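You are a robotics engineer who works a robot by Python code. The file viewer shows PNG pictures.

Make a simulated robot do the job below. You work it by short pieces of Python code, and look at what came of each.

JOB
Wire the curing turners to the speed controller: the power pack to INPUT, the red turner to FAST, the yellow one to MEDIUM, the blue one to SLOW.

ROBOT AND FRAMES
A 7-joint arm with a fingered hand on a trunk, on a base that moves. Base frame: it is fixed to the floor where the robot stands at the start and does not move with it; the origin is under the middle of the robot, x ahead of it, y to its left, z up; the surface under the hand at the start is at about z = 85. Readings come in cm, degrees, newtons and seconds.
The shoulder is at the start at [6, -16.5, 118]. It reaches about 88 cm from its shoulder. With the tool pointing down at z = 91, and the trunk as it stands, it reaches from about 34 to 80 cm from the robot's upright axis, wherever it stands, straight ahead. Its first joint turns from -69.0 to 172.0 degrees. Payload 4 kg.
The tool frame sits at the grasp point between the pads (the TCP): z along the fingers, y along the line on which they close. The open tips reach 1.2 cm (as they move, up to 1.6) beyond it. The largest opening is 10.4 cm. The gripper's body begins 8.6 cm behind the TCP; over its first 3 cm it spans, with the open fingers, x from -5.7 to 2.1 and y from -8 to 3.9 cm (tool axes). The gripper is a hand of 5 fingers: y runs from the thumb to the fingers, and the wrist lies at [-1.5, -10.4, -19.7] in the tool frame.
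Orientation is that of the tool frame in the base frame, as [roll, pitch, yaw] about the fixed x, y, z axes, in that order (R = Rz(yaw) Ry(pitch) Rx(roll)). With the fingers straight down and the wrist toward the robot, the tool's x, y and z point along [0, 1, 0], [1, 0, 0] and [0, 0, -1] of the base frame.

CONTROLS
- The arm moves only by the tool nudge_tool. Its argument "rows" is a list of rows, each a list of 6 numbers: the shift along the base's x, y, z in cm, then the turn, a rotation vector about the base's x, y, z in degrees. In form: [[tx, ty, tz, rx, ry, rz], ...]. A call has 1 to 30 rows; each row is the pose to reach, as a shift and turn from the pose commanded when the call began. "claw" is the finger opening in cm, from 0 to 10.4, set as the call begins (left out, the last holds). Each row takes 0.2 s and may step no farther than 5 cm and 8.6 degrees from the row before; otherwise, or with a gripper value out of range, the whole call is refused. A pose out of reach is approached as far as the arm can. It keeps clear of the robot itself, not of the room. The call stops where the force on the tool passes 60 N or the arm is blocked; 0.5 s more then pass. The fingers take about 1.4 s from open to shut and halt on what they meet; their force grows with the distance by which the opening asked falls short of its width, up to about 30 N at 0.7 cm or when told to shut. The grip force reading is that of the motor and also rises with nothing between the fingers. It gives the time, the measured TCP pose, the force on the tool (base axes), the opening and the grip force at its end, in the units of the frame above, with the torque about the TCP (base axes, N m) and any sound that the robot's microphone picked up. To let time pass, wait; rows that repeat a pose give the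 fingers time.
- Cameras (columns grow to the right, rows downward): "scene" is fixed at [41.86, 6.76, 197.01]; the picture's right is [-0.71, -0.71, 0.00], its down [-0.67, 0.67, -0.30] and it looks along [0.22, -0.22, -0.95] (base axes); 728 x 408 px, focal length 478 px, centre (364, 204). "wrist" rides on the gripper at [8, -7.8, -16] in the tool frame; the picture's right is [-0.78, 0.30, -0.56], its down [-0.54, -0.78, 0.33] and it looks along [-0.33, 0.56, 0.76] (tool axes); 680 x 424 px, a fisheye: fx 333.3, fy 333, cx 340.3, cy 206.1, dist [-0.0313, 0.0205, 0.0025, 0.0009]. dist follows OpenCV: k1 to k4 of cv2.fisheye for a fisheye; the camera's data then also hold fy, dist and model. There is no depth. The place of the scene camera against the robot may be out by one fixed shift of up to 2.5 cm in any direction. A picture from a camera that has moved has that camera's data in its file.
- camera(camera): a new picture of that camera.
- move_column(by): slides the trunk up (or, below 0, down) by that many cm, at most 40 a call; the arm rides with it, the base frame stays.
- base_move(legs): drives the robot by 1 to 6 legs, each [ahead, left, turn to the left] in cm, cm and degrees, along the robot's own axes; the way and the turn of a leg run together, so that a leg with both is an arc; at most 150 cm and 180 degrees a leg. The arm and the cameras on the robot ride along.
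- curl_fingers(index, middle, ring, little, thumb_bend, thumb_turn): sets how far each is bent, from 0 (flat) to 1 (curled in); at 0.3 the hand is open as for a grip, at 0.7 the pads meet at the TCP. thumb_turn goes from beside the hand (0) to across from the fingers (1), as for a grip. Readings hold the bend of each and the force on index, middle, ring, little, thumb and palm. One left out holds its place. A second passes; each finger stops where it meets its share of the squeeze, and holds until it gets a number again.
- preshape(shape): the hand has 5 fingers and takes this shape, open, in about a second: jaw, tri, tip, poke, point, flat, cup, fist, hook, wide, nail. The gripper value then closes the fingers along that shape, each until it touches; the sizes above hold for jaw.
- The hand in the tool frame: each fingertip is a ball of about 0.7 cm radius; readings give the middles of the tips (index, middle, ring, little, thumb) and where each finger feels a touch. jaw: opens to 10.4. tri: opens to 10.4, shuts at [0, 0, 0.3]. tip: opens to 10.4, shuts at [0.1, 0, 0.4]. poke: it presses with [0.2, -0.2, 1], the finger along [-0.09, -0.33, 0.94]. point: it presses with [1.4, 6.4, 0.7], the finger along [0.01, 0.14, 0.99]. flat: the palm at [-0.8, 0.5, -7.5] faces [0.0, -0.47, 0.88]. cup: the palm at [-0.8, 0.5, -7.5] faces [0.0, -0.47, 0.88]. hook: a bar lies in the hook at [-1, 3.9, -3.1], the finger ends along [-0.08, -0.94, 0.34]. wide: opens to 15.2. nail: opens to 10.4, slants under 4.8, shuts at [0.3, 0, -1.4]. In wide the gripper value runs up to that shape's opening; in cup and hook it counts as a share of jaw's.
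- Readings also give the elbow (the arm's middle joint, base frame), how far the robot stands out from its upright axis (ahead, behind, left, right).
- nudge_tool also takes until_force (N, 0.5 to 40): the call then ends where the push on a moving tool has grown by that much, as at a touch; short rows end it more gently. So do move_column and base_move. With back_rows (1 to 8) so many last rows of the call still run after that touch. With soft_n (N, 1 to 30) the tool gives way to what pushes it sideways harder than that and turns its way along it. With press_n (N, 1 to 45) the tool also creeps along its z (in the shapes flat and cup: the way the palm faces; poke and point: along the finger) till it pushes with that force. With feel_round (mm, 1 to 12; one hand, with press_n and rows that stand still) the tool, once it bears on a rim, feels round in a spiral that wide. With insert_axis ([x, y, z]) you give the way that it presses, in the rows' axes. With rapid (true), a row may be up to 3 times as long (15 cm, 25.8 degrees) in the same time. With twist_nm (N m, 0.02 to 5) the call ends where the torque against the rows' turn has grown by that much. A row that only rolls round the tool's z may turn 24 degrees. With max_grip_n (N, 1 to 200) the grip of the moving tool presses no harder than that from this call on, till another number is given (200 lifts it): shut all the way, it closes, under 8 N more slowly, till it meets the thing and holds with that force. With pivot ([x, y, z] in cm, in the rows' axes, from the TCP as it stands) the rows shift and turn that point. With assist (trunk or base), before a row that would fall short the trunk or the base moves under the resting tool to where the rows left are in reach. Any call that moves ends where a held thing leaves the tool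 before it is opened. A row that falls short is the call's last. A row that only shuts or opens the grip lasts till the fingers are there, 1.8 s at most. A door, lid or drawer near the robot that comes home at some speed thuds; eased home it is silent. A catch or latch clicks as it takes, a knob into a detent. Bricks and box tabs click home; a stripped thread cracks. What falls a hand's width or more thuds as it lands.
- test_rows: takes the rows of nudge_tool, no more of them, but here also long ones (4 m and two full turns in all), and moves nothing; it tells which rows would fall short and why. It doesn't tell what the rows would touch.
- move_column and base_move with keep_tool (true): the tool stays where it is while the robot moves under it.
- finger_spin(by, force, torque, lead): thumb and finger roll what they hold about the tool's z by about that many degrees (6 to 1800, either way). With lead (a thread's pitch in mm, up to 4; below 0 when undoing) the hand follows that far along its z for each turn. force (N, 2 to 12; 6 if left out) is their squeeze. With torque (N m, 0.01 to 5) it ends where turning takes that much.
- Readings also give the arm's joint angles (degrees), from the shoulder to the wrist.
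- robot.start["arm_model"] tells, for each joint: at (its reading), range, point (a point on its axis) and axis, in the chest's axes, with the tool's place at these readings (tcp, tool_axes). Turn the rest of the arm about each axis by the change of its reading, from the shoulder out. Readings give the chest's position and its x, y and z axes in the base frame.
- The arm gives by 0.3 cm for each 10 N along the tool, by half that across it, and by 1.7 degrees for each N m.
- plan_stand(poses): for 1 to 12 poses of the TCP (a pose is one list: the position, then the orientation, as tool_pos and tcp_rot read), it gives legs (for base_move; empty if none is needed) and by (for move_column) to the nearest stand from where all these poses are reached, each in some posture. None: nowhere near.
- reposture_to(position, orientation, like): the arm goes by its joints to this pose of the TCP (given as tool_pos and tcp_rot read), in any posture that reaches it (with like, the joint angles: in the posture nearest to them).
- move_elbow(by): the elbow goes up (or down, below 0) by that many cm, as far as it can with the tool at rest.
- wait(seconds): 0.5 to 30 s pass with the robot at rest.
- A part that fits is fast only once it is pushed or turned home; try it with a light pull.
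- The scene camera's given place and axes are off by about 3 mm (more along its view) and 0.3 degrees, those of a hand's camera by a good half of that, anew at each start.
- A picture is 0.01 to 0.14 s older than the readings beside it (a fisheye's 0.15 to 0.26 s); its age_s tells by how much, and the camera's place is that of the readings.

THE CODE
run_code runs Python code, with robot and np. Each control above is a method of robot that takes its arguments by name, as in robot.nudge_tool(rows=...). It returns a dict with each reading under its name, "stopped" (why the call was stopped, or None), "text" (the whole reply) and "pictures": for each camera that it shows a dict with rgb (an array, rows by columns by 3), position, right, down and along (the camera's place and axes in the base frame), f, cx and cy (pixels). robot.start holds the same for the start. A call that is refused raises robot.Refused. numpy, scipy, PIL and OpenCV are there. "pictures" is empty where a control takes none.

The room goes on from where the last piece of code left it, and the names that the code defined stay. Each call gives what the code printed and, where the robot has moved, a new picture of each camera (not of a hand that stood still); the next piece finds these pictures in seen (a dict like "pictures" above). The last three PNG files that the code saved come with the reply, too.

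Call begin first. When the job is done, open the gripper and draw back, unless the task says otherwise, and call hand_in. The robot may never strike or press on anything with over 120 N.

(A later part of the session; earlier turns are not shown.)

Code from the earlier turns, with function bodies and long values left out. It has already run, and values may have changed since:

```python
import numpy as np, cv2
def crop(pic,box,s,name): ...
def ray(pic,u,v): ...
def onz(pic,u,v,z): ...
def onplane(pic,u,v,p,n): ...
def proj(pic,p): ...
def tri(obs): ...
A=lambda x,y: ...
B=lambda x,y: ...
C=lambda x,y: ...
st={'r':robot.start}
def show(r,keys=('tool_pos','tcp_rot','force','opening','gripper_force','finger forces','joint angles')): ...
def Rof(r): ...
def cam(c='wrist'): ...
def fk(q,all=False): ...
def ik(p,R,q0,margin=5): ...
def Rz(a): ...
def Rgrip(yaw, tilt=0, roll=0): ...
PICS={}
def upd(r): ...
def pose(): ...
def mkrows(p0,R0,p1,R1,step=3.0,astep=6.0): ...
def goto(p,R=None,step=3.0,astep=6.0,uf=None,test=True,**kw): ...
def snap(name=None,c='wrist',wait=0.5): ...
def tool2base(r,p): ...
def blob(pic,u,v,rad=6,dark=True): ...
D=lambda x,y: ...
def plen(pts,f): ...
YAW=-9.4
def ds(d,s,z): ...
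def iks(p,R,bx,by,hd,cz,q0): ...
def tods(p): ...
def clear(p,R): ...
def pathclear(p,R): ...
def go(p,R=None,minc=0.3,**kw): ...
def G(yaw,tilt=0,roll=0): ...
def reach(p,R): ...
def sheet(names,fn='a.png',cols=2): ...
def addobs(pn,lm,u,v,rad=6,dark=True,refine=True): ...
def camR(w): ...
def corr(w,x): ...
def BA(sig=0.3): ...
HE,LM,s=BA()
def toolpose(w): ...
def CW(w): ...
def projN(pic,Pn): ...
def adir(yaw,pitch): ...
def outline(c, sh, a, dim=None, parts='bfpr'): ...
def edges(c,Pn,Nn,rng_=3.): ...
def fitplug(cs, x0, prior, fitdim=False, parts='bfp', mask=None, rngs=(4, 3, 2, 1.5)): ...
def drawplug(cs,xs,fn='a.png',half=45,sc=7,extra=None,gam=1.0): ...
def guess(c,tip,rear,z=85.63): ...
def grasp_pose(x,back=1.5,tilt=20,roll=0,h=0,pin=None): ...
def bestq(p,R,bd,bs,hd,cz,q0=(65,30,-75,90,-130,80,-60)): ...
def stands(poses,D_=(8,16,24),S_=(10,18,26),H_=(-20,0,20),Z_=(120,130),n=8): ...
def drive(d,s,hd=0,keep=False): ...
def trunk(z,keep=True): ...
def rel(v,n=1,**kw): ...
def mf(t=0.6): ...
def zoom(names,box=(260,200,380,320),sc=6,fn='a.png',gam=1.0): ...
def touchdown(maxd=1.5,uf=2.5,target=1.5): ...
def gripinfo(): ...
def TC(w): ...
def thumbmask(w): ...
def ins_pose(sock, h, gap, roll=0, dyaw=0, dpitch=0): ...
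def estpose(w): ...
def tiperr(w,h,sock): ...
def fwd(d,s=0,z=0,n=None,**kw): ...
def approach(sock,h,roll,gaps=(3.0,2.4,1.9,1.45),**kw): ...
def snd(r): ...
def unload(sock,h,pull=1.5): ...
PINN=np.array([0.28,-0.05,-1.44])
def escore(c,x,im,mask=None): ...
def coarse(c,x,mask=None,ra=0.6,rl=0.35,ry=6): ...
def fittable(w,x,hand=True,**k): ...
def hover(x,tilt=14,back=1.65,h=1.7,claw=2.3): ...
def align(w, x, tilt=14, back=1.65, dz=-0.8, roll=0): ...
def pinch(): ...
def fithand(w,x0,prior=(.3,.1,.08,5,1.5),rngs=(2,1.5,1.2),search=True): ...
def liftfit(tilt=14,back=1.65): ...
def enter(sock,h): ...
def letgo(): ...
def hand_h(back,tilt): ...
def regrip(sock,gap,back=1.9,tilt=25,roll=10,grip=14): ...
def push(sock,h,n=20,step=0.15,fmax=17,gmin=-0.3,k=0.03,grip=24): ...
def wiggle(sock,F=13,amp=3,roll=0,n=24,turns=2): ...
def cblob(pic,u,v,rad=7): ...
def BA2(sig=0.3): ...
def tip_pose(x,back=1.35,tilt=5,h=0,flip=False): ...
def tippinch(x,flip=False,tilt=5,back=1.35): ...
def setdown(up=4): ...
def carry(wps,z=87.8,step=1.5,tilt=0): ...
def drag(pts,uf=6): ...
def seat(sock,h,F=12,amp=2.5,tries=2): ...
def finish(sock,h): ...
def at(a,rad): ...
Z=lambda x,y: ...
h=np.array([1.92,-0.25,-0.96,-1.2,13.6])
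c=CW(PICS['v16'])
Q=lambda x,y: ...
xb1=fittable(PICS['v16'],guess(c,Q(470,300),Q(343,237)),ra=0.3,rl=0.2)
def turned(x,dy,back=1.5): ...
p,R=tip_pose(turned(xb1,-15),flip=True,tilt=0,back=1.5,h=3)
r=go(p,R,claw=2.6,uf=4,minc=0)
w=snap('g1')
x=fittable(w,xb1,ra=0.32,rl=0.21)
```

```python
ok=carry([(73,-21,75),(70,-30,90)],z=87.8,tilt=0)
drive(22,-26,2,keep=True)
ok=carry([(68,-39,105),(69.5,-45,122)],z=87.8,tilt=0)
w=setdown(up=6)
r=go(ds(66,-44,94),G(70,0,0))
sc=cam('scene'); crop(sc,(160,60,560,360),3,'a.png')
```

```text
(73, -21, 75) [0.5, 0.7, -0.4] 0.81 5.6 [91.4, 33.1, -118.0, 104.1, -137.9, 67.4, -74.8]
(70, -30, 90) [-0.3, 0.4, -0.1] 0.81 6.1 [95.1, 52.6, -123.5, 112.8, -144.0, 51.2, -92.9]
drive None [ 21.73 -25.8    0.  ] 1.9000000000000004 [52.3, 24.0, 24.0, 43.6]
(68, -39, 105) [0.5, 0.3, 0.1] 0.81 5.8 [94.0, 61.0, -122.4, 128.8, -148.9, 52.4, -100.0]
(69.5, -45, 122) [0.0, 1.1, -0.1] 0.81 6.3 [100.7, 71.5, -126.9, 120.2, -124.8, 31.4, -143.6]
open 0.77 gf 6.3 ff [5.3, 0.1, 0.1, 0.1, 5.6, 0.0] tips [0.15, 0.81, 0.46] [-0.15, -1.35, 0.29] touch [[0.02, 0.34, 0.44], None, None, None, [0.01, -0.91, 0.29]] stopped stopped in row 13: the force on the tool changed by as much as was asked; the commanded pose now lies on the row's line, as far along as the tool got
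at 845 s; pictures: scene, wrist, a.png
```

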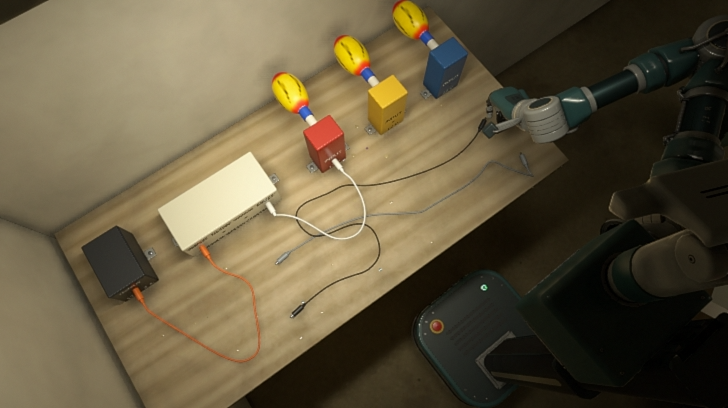

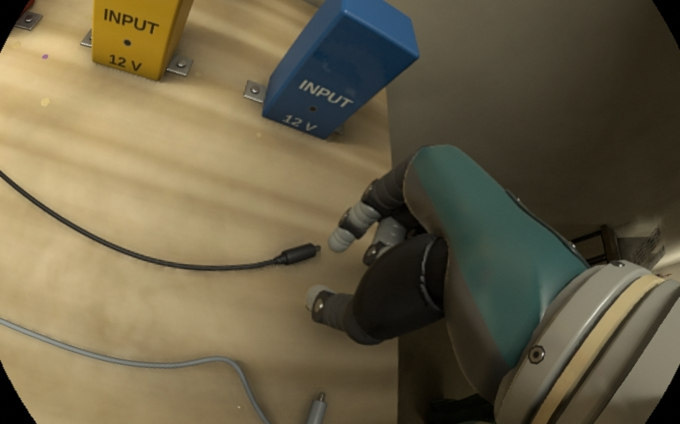

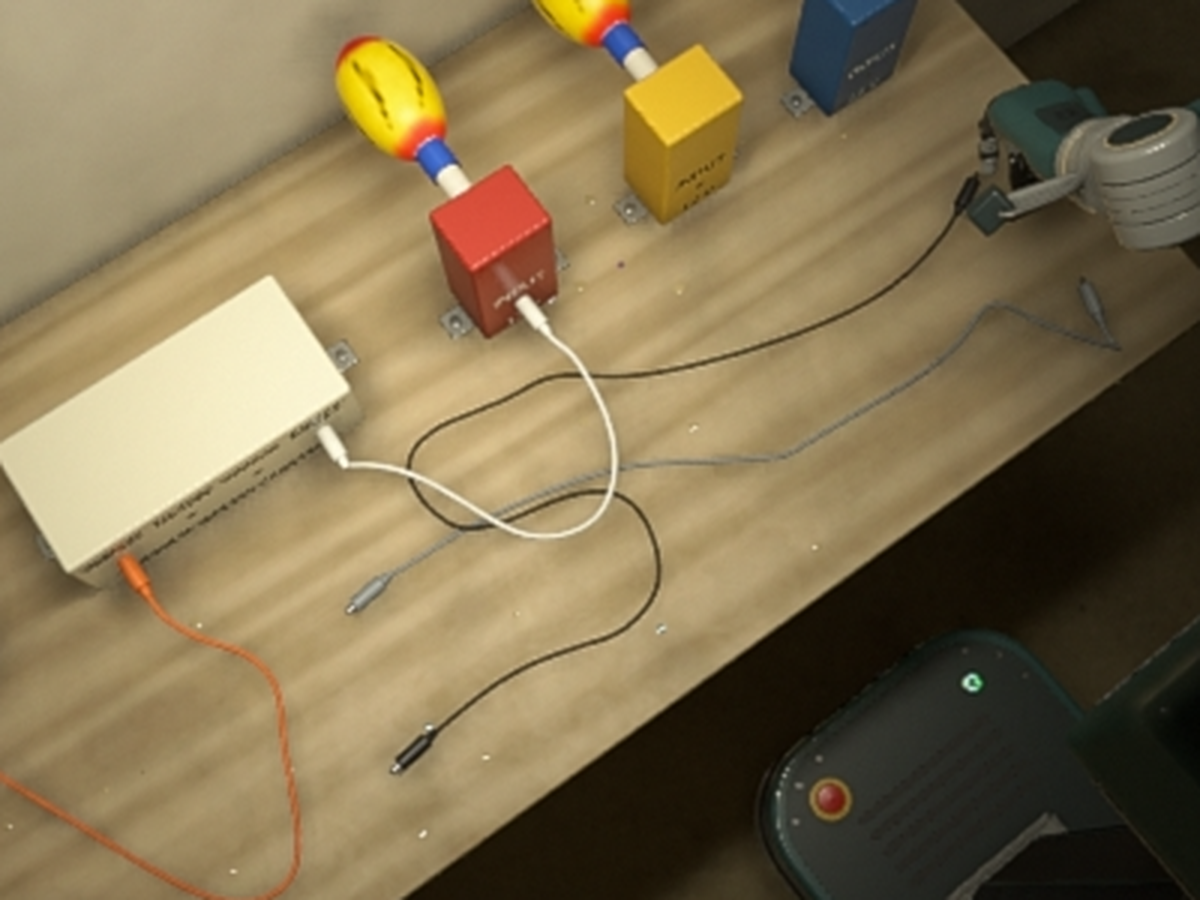

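```python
r=go(ds(62,-45,94),G(30,5,0))
drive(13,-29,-5,keep=True)
r=go(ds(55,-47,91),G(-10,14,0)); show(r)
w=snap('v17'); crop(w,(200,160,440,380),4,'b.png')
```

```text
drive None [ 13.14 -28.41   0.  ] -5.0 [53.7, 24.0, 24.0, 42.4]
stopped: None | tool_pos=[46.5, -55.24, 91.05] tcp_rot=[179.9, -14.0, -19.4] force=[0.3, 0.2, 0.4] opening=2.29 gripper_force=0.0 finger forces=[0.0, 0.0, 0.1, 0.0, 0.0, 0.0] joint angles=[98.5, 31.1, -118.5, 121.7, -104.9, 104.3, 10.8]
at 853 s; pictures: scene, wrist, b.png
```

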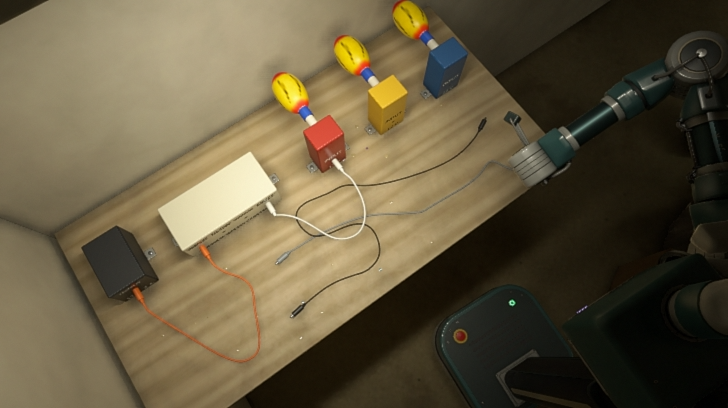

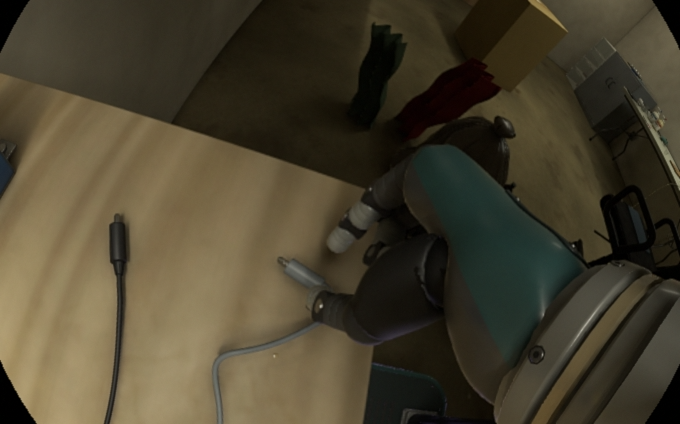

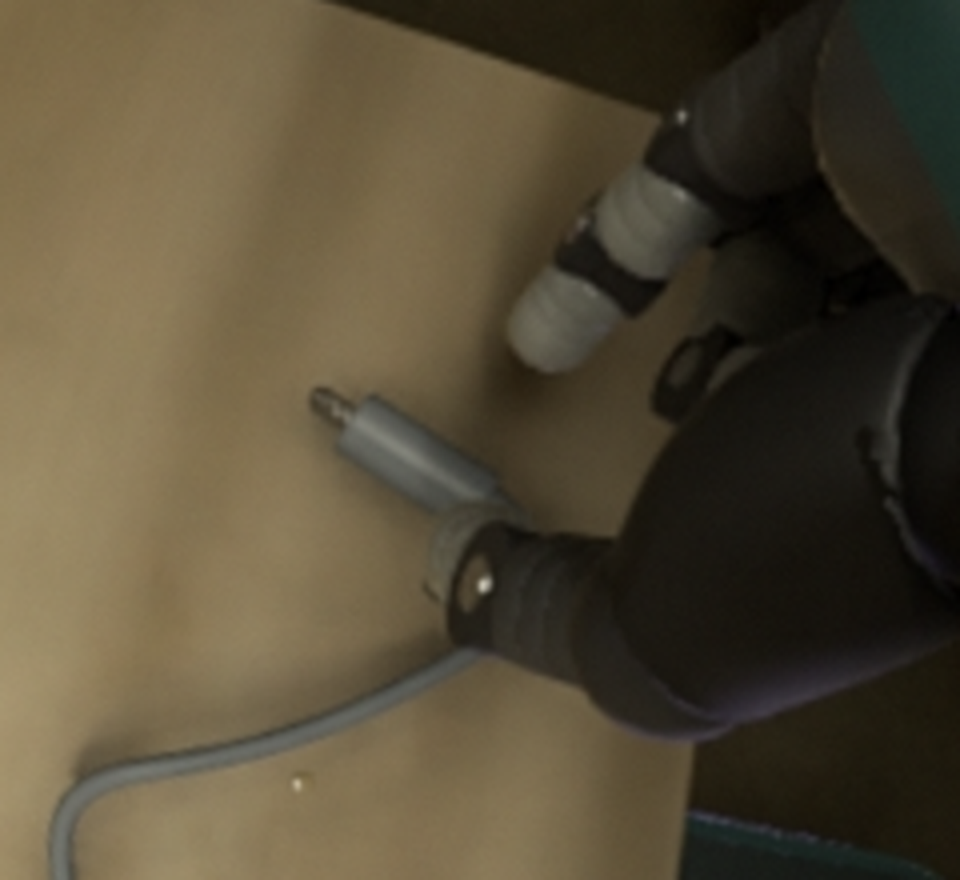

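```python
c=CW(PICS['v17']); Q=lambda x,y:(200+x/4-.5,160+y/4-.5)
xg=fittable(PICS['v17'],guess(c,Q(311,394),Q(485,502)),ra=0.3,rl=0.2); print(xg,tods(xg[:3]))
xb1=fittable(PICS['v17'],guess(c,(118,213),(118,262)),ra=0.3,rl=0.2); print(xb1,tods(xb1[:3]))
print(reach(*grasp_pose(xg,h=0,tilt=14,pin=PINN)))
x=hover(xg,back=1.7,claw=2.2)
```

```text
[ 48.19 -56.84  85.64 -31.84  -0.07] [ 56.83 -48.2   85.64]
[ 61.22 -57.76  85.64 -73.63   0.08] [ 69.84 -46.98  85.64]
ok
stopped: None | tool_pos=[46.92, -56.15, 85.91] tcp_rot=[179.8, -14.0, -32.1] force=[-0.9, -0.2, -0.5] opening=2.3 gripper_force=0.1 finger forces=[0.0, 0.0, 0.1, 0.1, 0.0, 0.0] joint angles=[91.4, 28.7, -119.8, 111.9, -103.4, 102.1, 18.5]
[ 48.23 -56.76  85.64 -39.03  -0.02]
crop origin 266 211 scale 7
at 859 s; pictures: scene, wrist, a.png
```

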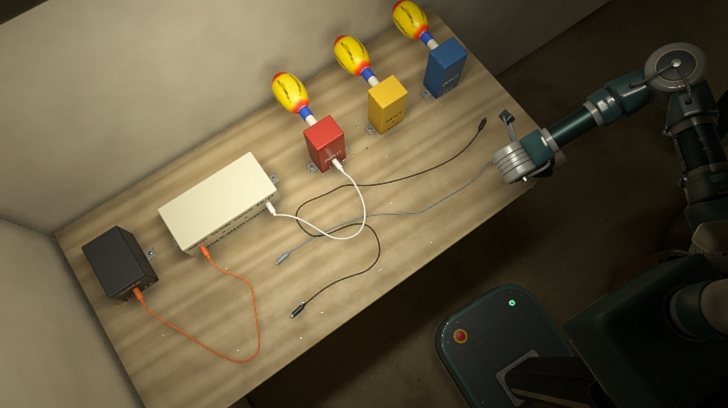

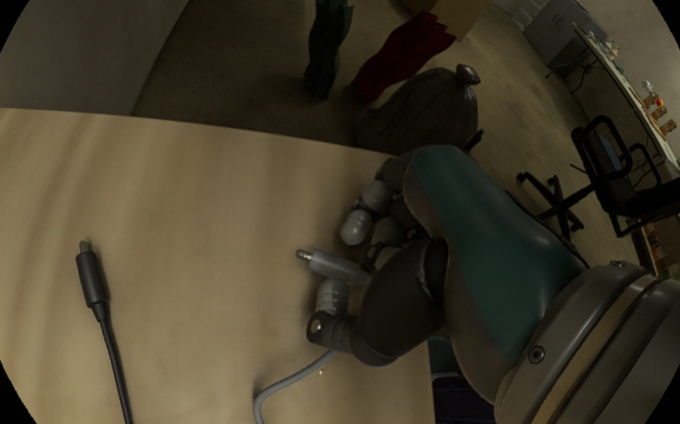

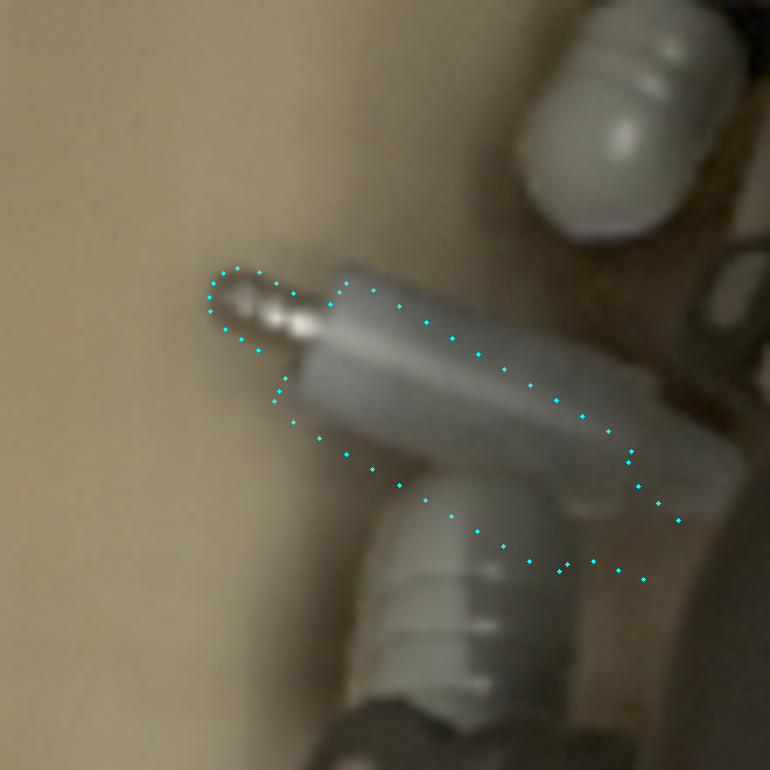

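```python
def bright(w,g=0.6):
    o=dict(w); o['rgb']=(255*(w['rgb']/255.)**g).astype(np.uint8); return o
w=PICS['g1']; c=CW(w); Z=lambda x,y:(266+x/7-.5,211+y/7-.5)
x0=guess(c,Z(212,296),Z(632,445)); print(x0,np.linalg.norm(onz(c,*Z(212,296),85.64)-onz(c,*Z(632,445),85.64)))
x=fitplug([bright(c)],x0,[.1,.1,.02,2,.5],rngs=(1.5,1.2),mask=thumbmask(w)); print(x)
print(st['r']['finger forces'])
drawplug([c,CW(PICS['v17'])],x,half=55,sc=6,gam=0.55)
```

```text
[ 48.08 -56.8   85.63 -26.57   0.  ] 3.8025776528563413
[ 48.07 -56.82  85.63 -27.22  -0.1 ]
[0.0, 0.0, 0.1, 0.1, 0.0, 0.0]
crop origin 270 208 scale 6
crop origin 243 216 scale 6
at 859 s; pictures: a.png
```

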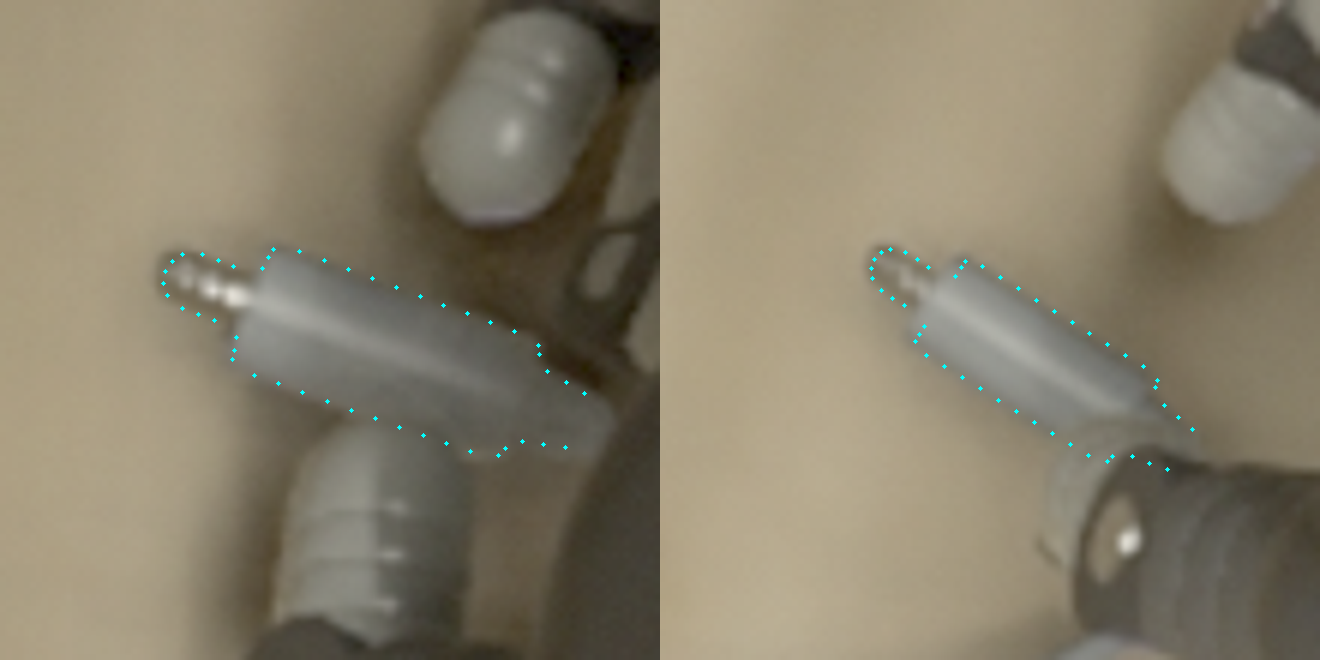

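```python
align(PICS['g1'],x,back=1.7); pinch()
h=liftfit(back=1.7)
zoom(['g2','g4','g5'],box=(270,190,390,310),sc=4,gam=0.55)
```

```text
align [-0.42 -0.02 -0.8 ] [ 0.06 -0.03  4.92]
touchdown [0.18 0.79 3.61] [46.59, -56.21, 84.29] [0.0, 0.0, 0.1, 0.0, 3.7, 0.1] [None, None, None, None, [-0.14, -2.03, -0.74]]
open 0.88 gf 5.6 ff [6.4, 0.1, 0.0, 0.1, 8.0, 0.0] tips [0.42, 0.97, -1.47] [0.27, -1.31, -1.64] touch [[0.44, 0.64, -1.35], None, None, None, [0.07, -0.8, -1.29]] stopped None
open 0.65 gf 13.8 ff [13.3, 0.1, 0.1, 0.0, 13.5, 0.1] tips [0.52, 0.88, -1.39] [0.21, -1.18, -1.59] touch [[0.62, 0.53, -1.32], None, None, None, [0.21, -0.65, -1.4]] stopped None
on table [ 2.08 -0.33 -0.97 -5.2  13.76] 85.73611687001326
open 0.65 gf 6.0 ff [7.0, 0.0, 0.1, 0.1, 6.8, 0.0] tips [0.28, 1.01, -1.35] [0.19, -1.31, -1.51] touch [[0.41, 0.46, -1.33], None, None, None, [0.08, -0.79, -1.36]] stopped None
lifted [ 1.93 -0.28 -0.97 -1.65 14.  ]
crop origin 281 211 scale 8
at 869 s; pictures: scene, wrist, b.png, a.png
```

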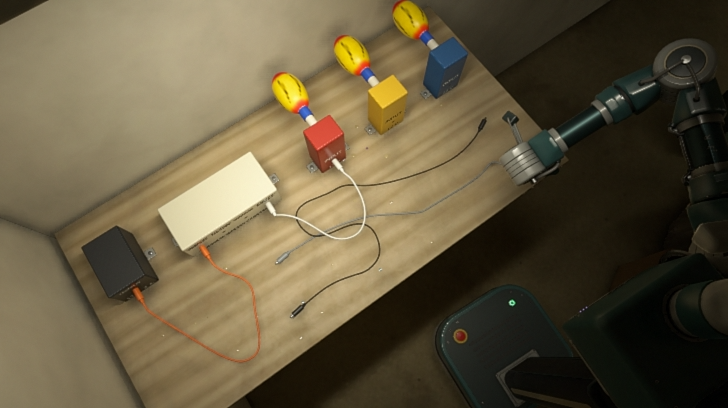

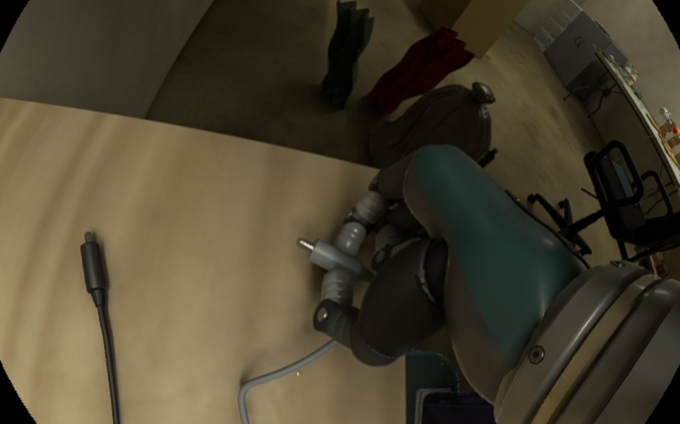

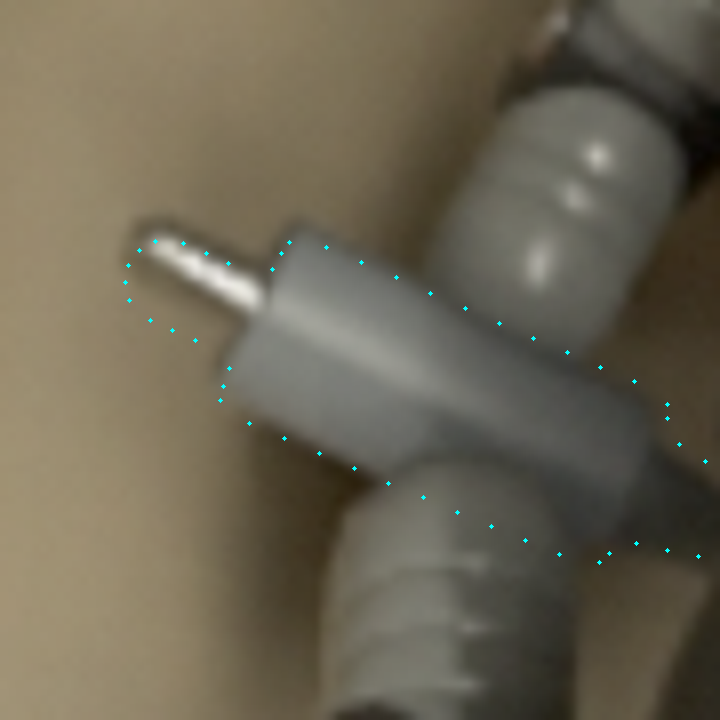

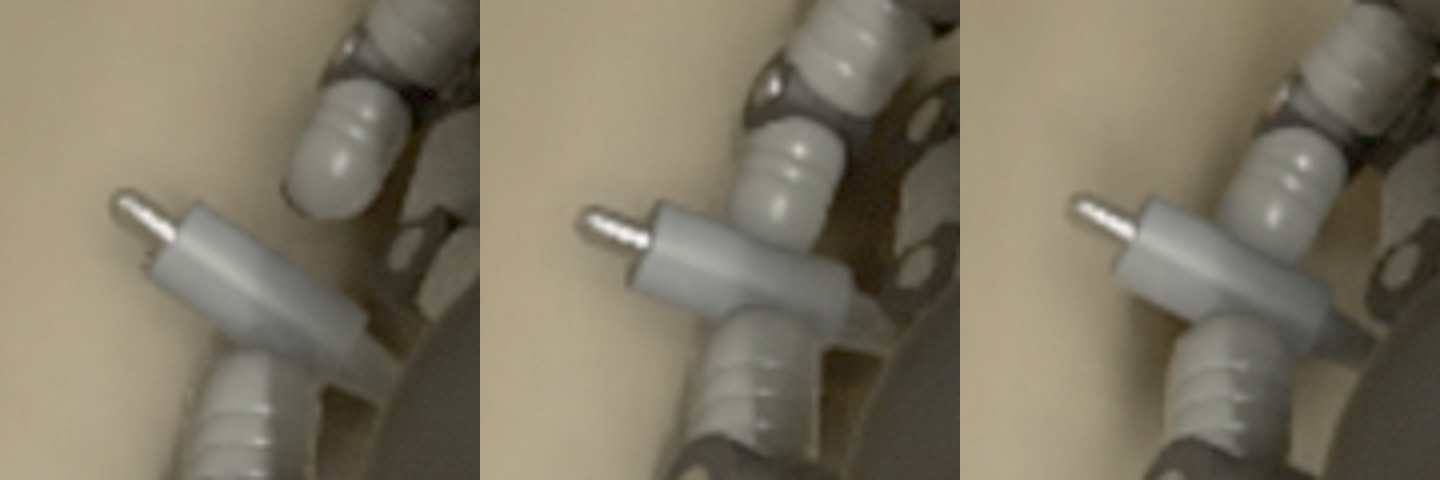

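```python
r=go(ds(61,-39,90),G(-8,14,5),step=2,astep=4)
drive(23,-22,0,keep=True); trunk(126)
r=go(ds(69,-29,89.5),G(-3,14,12),step=2,astep=4)
p,R=ins_pose(LM['YE'],h,5.5,15); r=go(p,R,step=2,astep=4); show(r); gripinfo()
w=snap('i1'); h2=fithand(bright(w),h,search=True); print(h,h2)
drawplug([TC(w)],h,half=45,sc=8,gam=0.6); drawplug([TC(w)],h2,'b.png',half=45,sc=8,gam=0.6)
```

```text
drive None [ 22.5  -22.21   0.  ] 0.20000000000000107 [40.8, 24.0, 24.0, 44.4]
trunk None [19.22, -25.97, 126.12]
stopped: None | tool_pos=[69.68, -38.15, 87.64] tcp_rot=[-164.2, -13.4, -15.1] force=[0.4, -0.6, 0.4] opening=0.65 gripper_force=5.9 finger forces=[6.6, 0.1, 0.0, 0.0, 6.4, 0.0] joint angles=[84.9, 20.4, -114.0, 96.6, -112.8, 86.0, 1.1]
open 0.65 gf 5.9 ff [6.6, 0.1, 0.0, 0.0, 6.4, 0.0] tips [0.3, 0.84, -1.3] [-0.01, -1.27, -1.5] touch [[0.32, 0.44, -1.25], None, None, None, [0.02, -0.79, -1.44]] stopped None
[ 1.93 -0.28 -0.97 -1.65 14.  ] [ 1.89 -0.38 -0.89 -5.47 13.34]
crop origin 281 211 scale 8
crop origin 281 213 scale 8
at 881 s; pictures: scene, wrist, a.png, b.png
```

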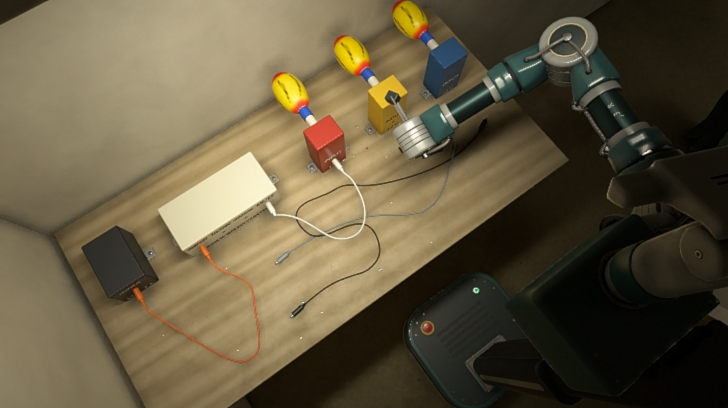

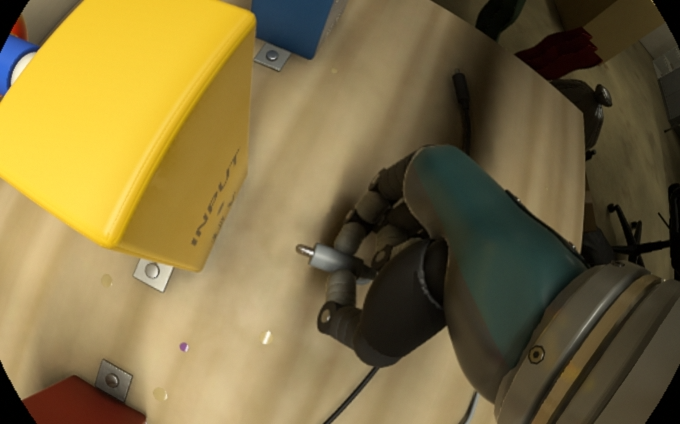

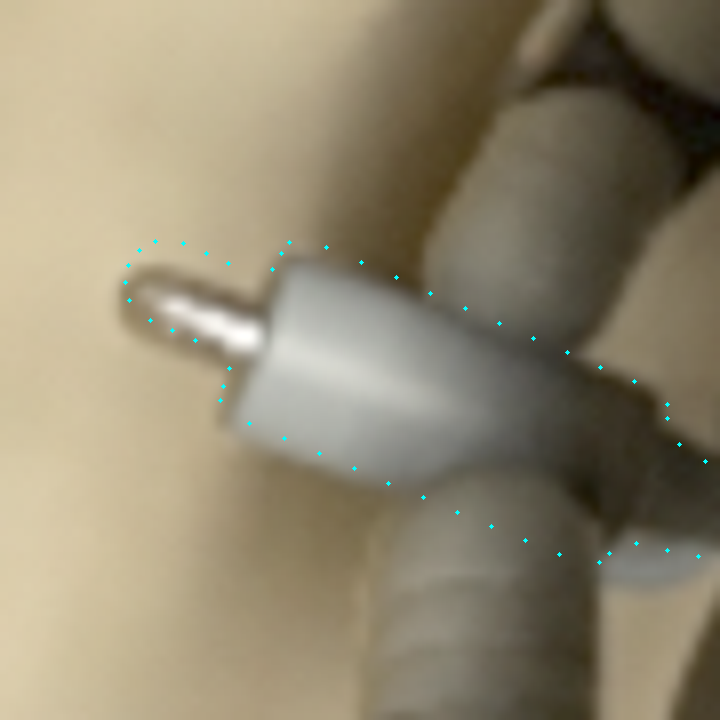

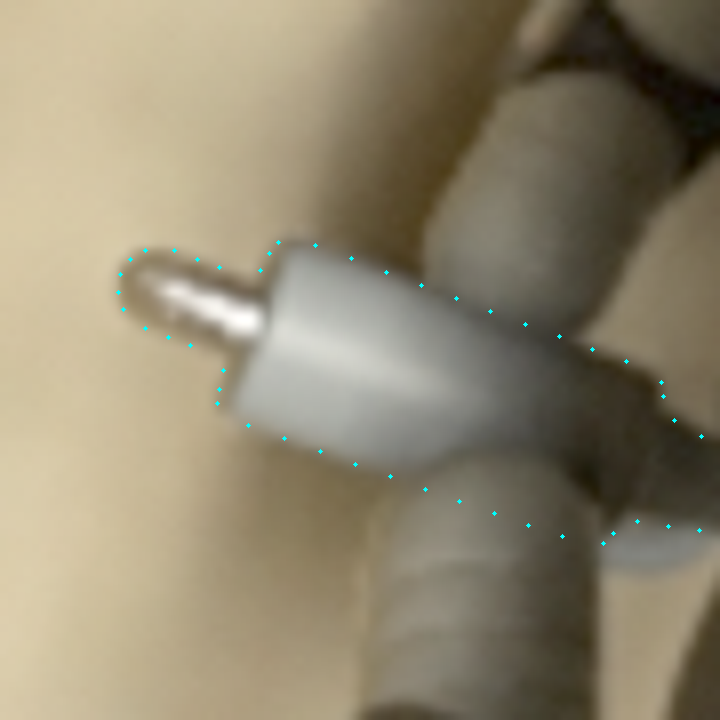

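```python
r=go(ds(75,-27,86.0),G(0,14,0),step=1,astep=3,minc=-0.6); 
touchdown(maxd=2.0,target=1.5); snap('g3',wait=0)
rel([0,0,0],3,claw=2.3); rel([0,0,1.6],3)
w=snap('g1'); pt,Rt=toolpose(w)
x0=np.r_[pt+Rt@h2[:3],YAW+5,0]; x=fittable(bright(w),x0); print(x)
drawplug([CW(w)],x,half=55,sc=7,gam=0.6); zoom(['g3','g1'],box=(240,170,420,350),sc=4,gam=0.6,fn='b.png')
```

```text
touchdown [-0.84  0.29  1.54] [69.53, -38.88, 84.82] [8.1, 0.1, 0.1, 0.1, 8.3, 0.0] [[0.27, 0.52, -1.35], None, None, None, [0.02, -0.65, -1.38]]
[ 71.07 -38.71  85.64  -0.39  -0.  ]
crop origin 263 213 scale 7
at 889 s; pictures: scene, wrist, a.png, b.png
```

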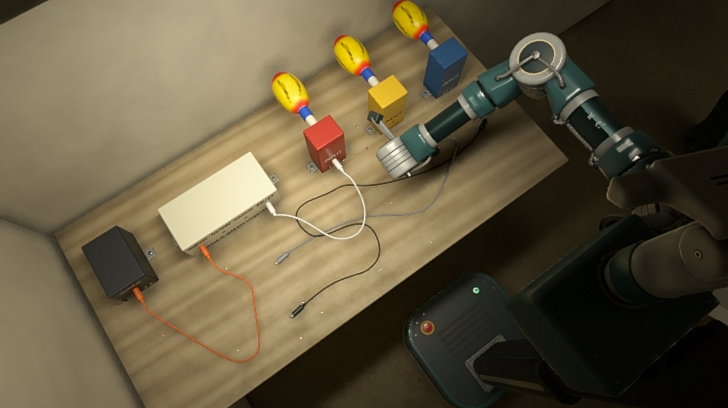

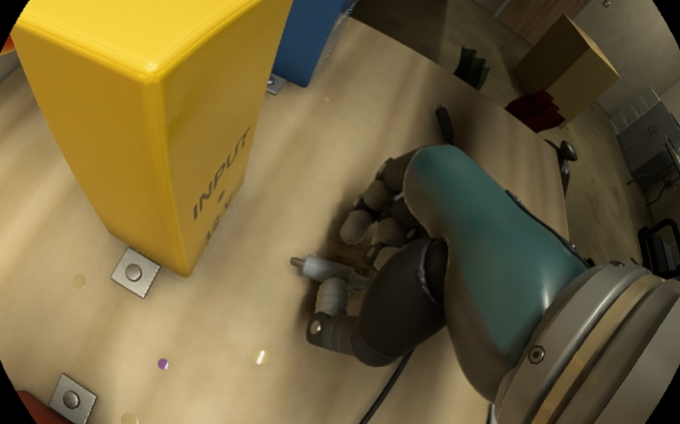

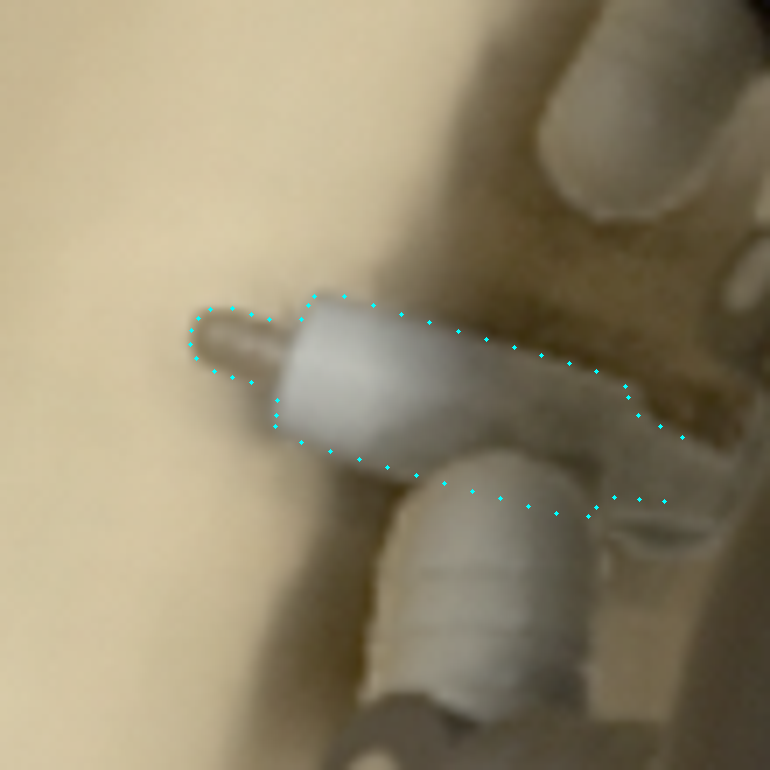

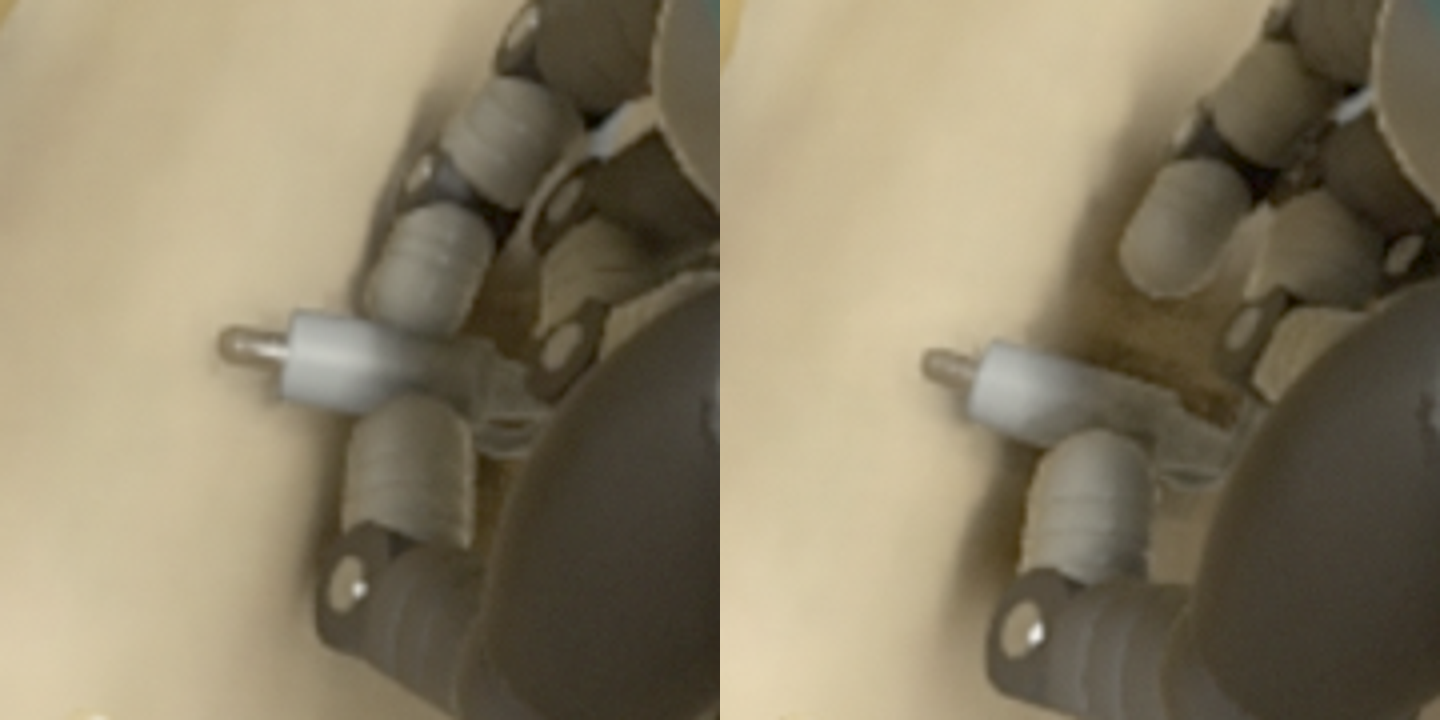

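```python
rel([0,0,3],3)
r=go(ds(73,-33,92),G(50,14,0)); w=snap('v18'); crop(bright(w,0.8),(140,130,440,400),3.5,'a.png')
sc=cam('scene'); crop(sc,(330,100,520,240),6,'b.png')
```

```text
at 893 s; pictures: scene, wrist, a.png, b.png
```

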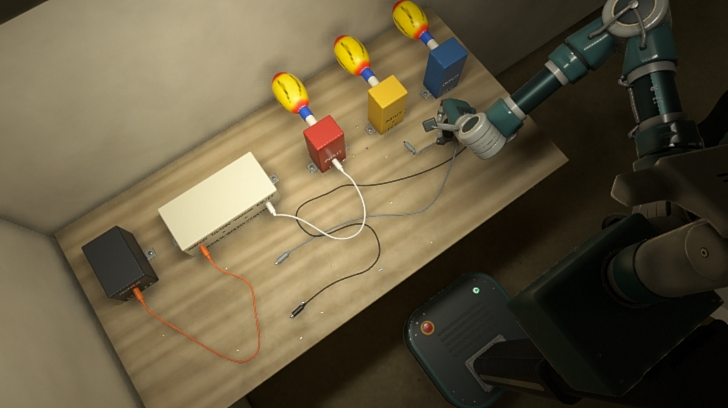

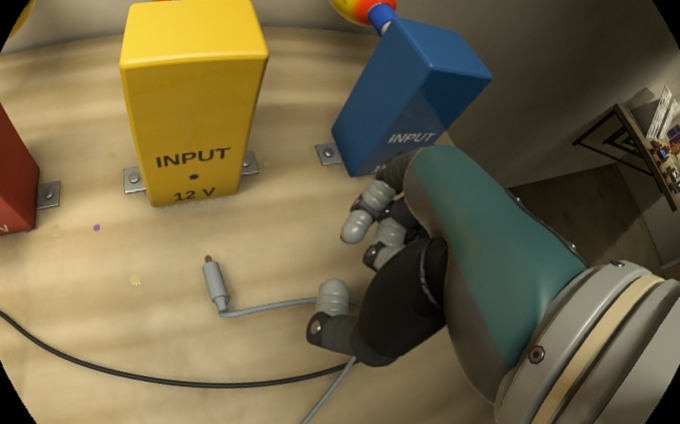

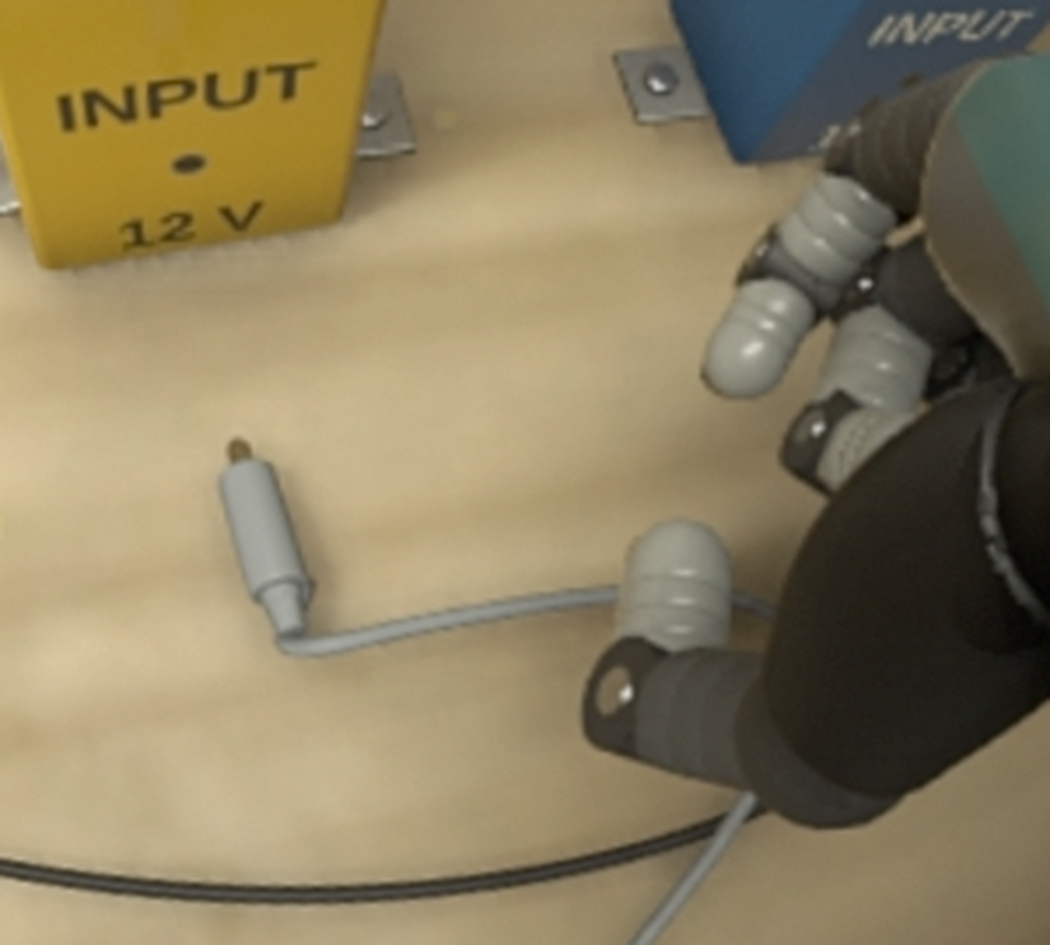

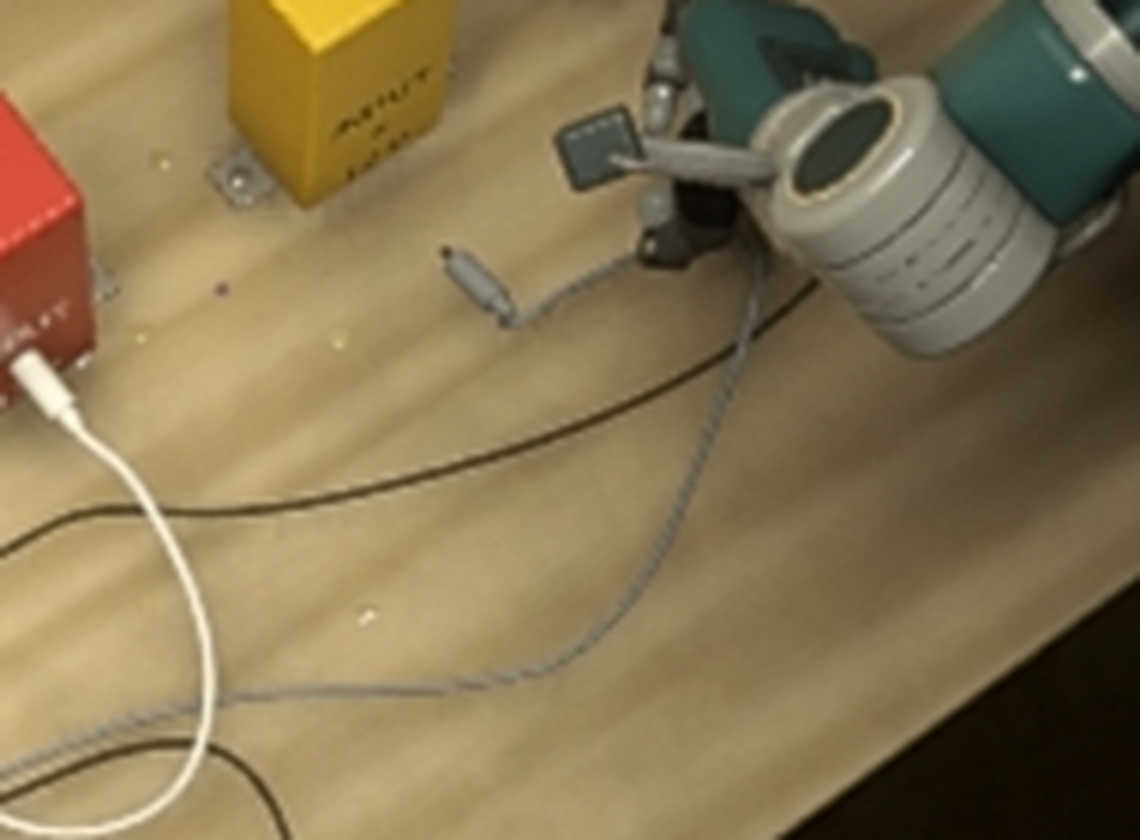

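```python
r=go(ds(74,-31,90.5),G(85,5,-5)); snap('v19')
r=go(ds(72,-31,91),G(30,10,0)); r=go(ds(72,-29,90),G(-15,14,10)); snap('v20')
names=['g1','v18','v19','v20']; cs=[bright(CW(PICS[n]),0.7) for n in names]
Q=lambda x,y:(140+x/3.5-.5,130+y/3.5-.5); Z=lambda x,y:(263+x/7-.5,213+y/7-.5)
t,e1=tri([(cs[0],*Z(222,338)),(cs[1],*Q(239,450))]); rr,e2=tri([(cs[0],*Z(730,490)),(cs[1],*Q(291,630))]); print(t,e1,rr,e2,np.linalg.norm(t-rr))
a=(t-rr)/np.linalg.norm(t-rr); x0=np.r_[t-0.68*a,np.degrees(np.arctan2(a[1],a[0])),np.degrees(np.arcsin(a[2]))]; print(x0)
x=fitplug(cs,x0,[.3,.3,.3,6,10],rngs=(3,2,1.5),parts='bfpr'); print(x)
drawplug(cs,x)
```

```text
[ 71.72 -38.81  85.41] [array([0. , 0.1]), array([ 0. , -0.1])] [ 67.59 -38.15  86.85] [array([0.1, 0.3]), array([ 0.2, -0.2])] 4.418750896791425
[ 71.08 -38.71  85.63  -9.07 -19.01]
[ 71.05 -38.71  85.61  -8.06 -17.19]
crop origin 273 223 scale 7
crop origin 167 229 scale 7
crop origin 205 199 scale 7
crop origin 210 255 scale 7
at 900 s; pictures: scene, wrist, a.png
```

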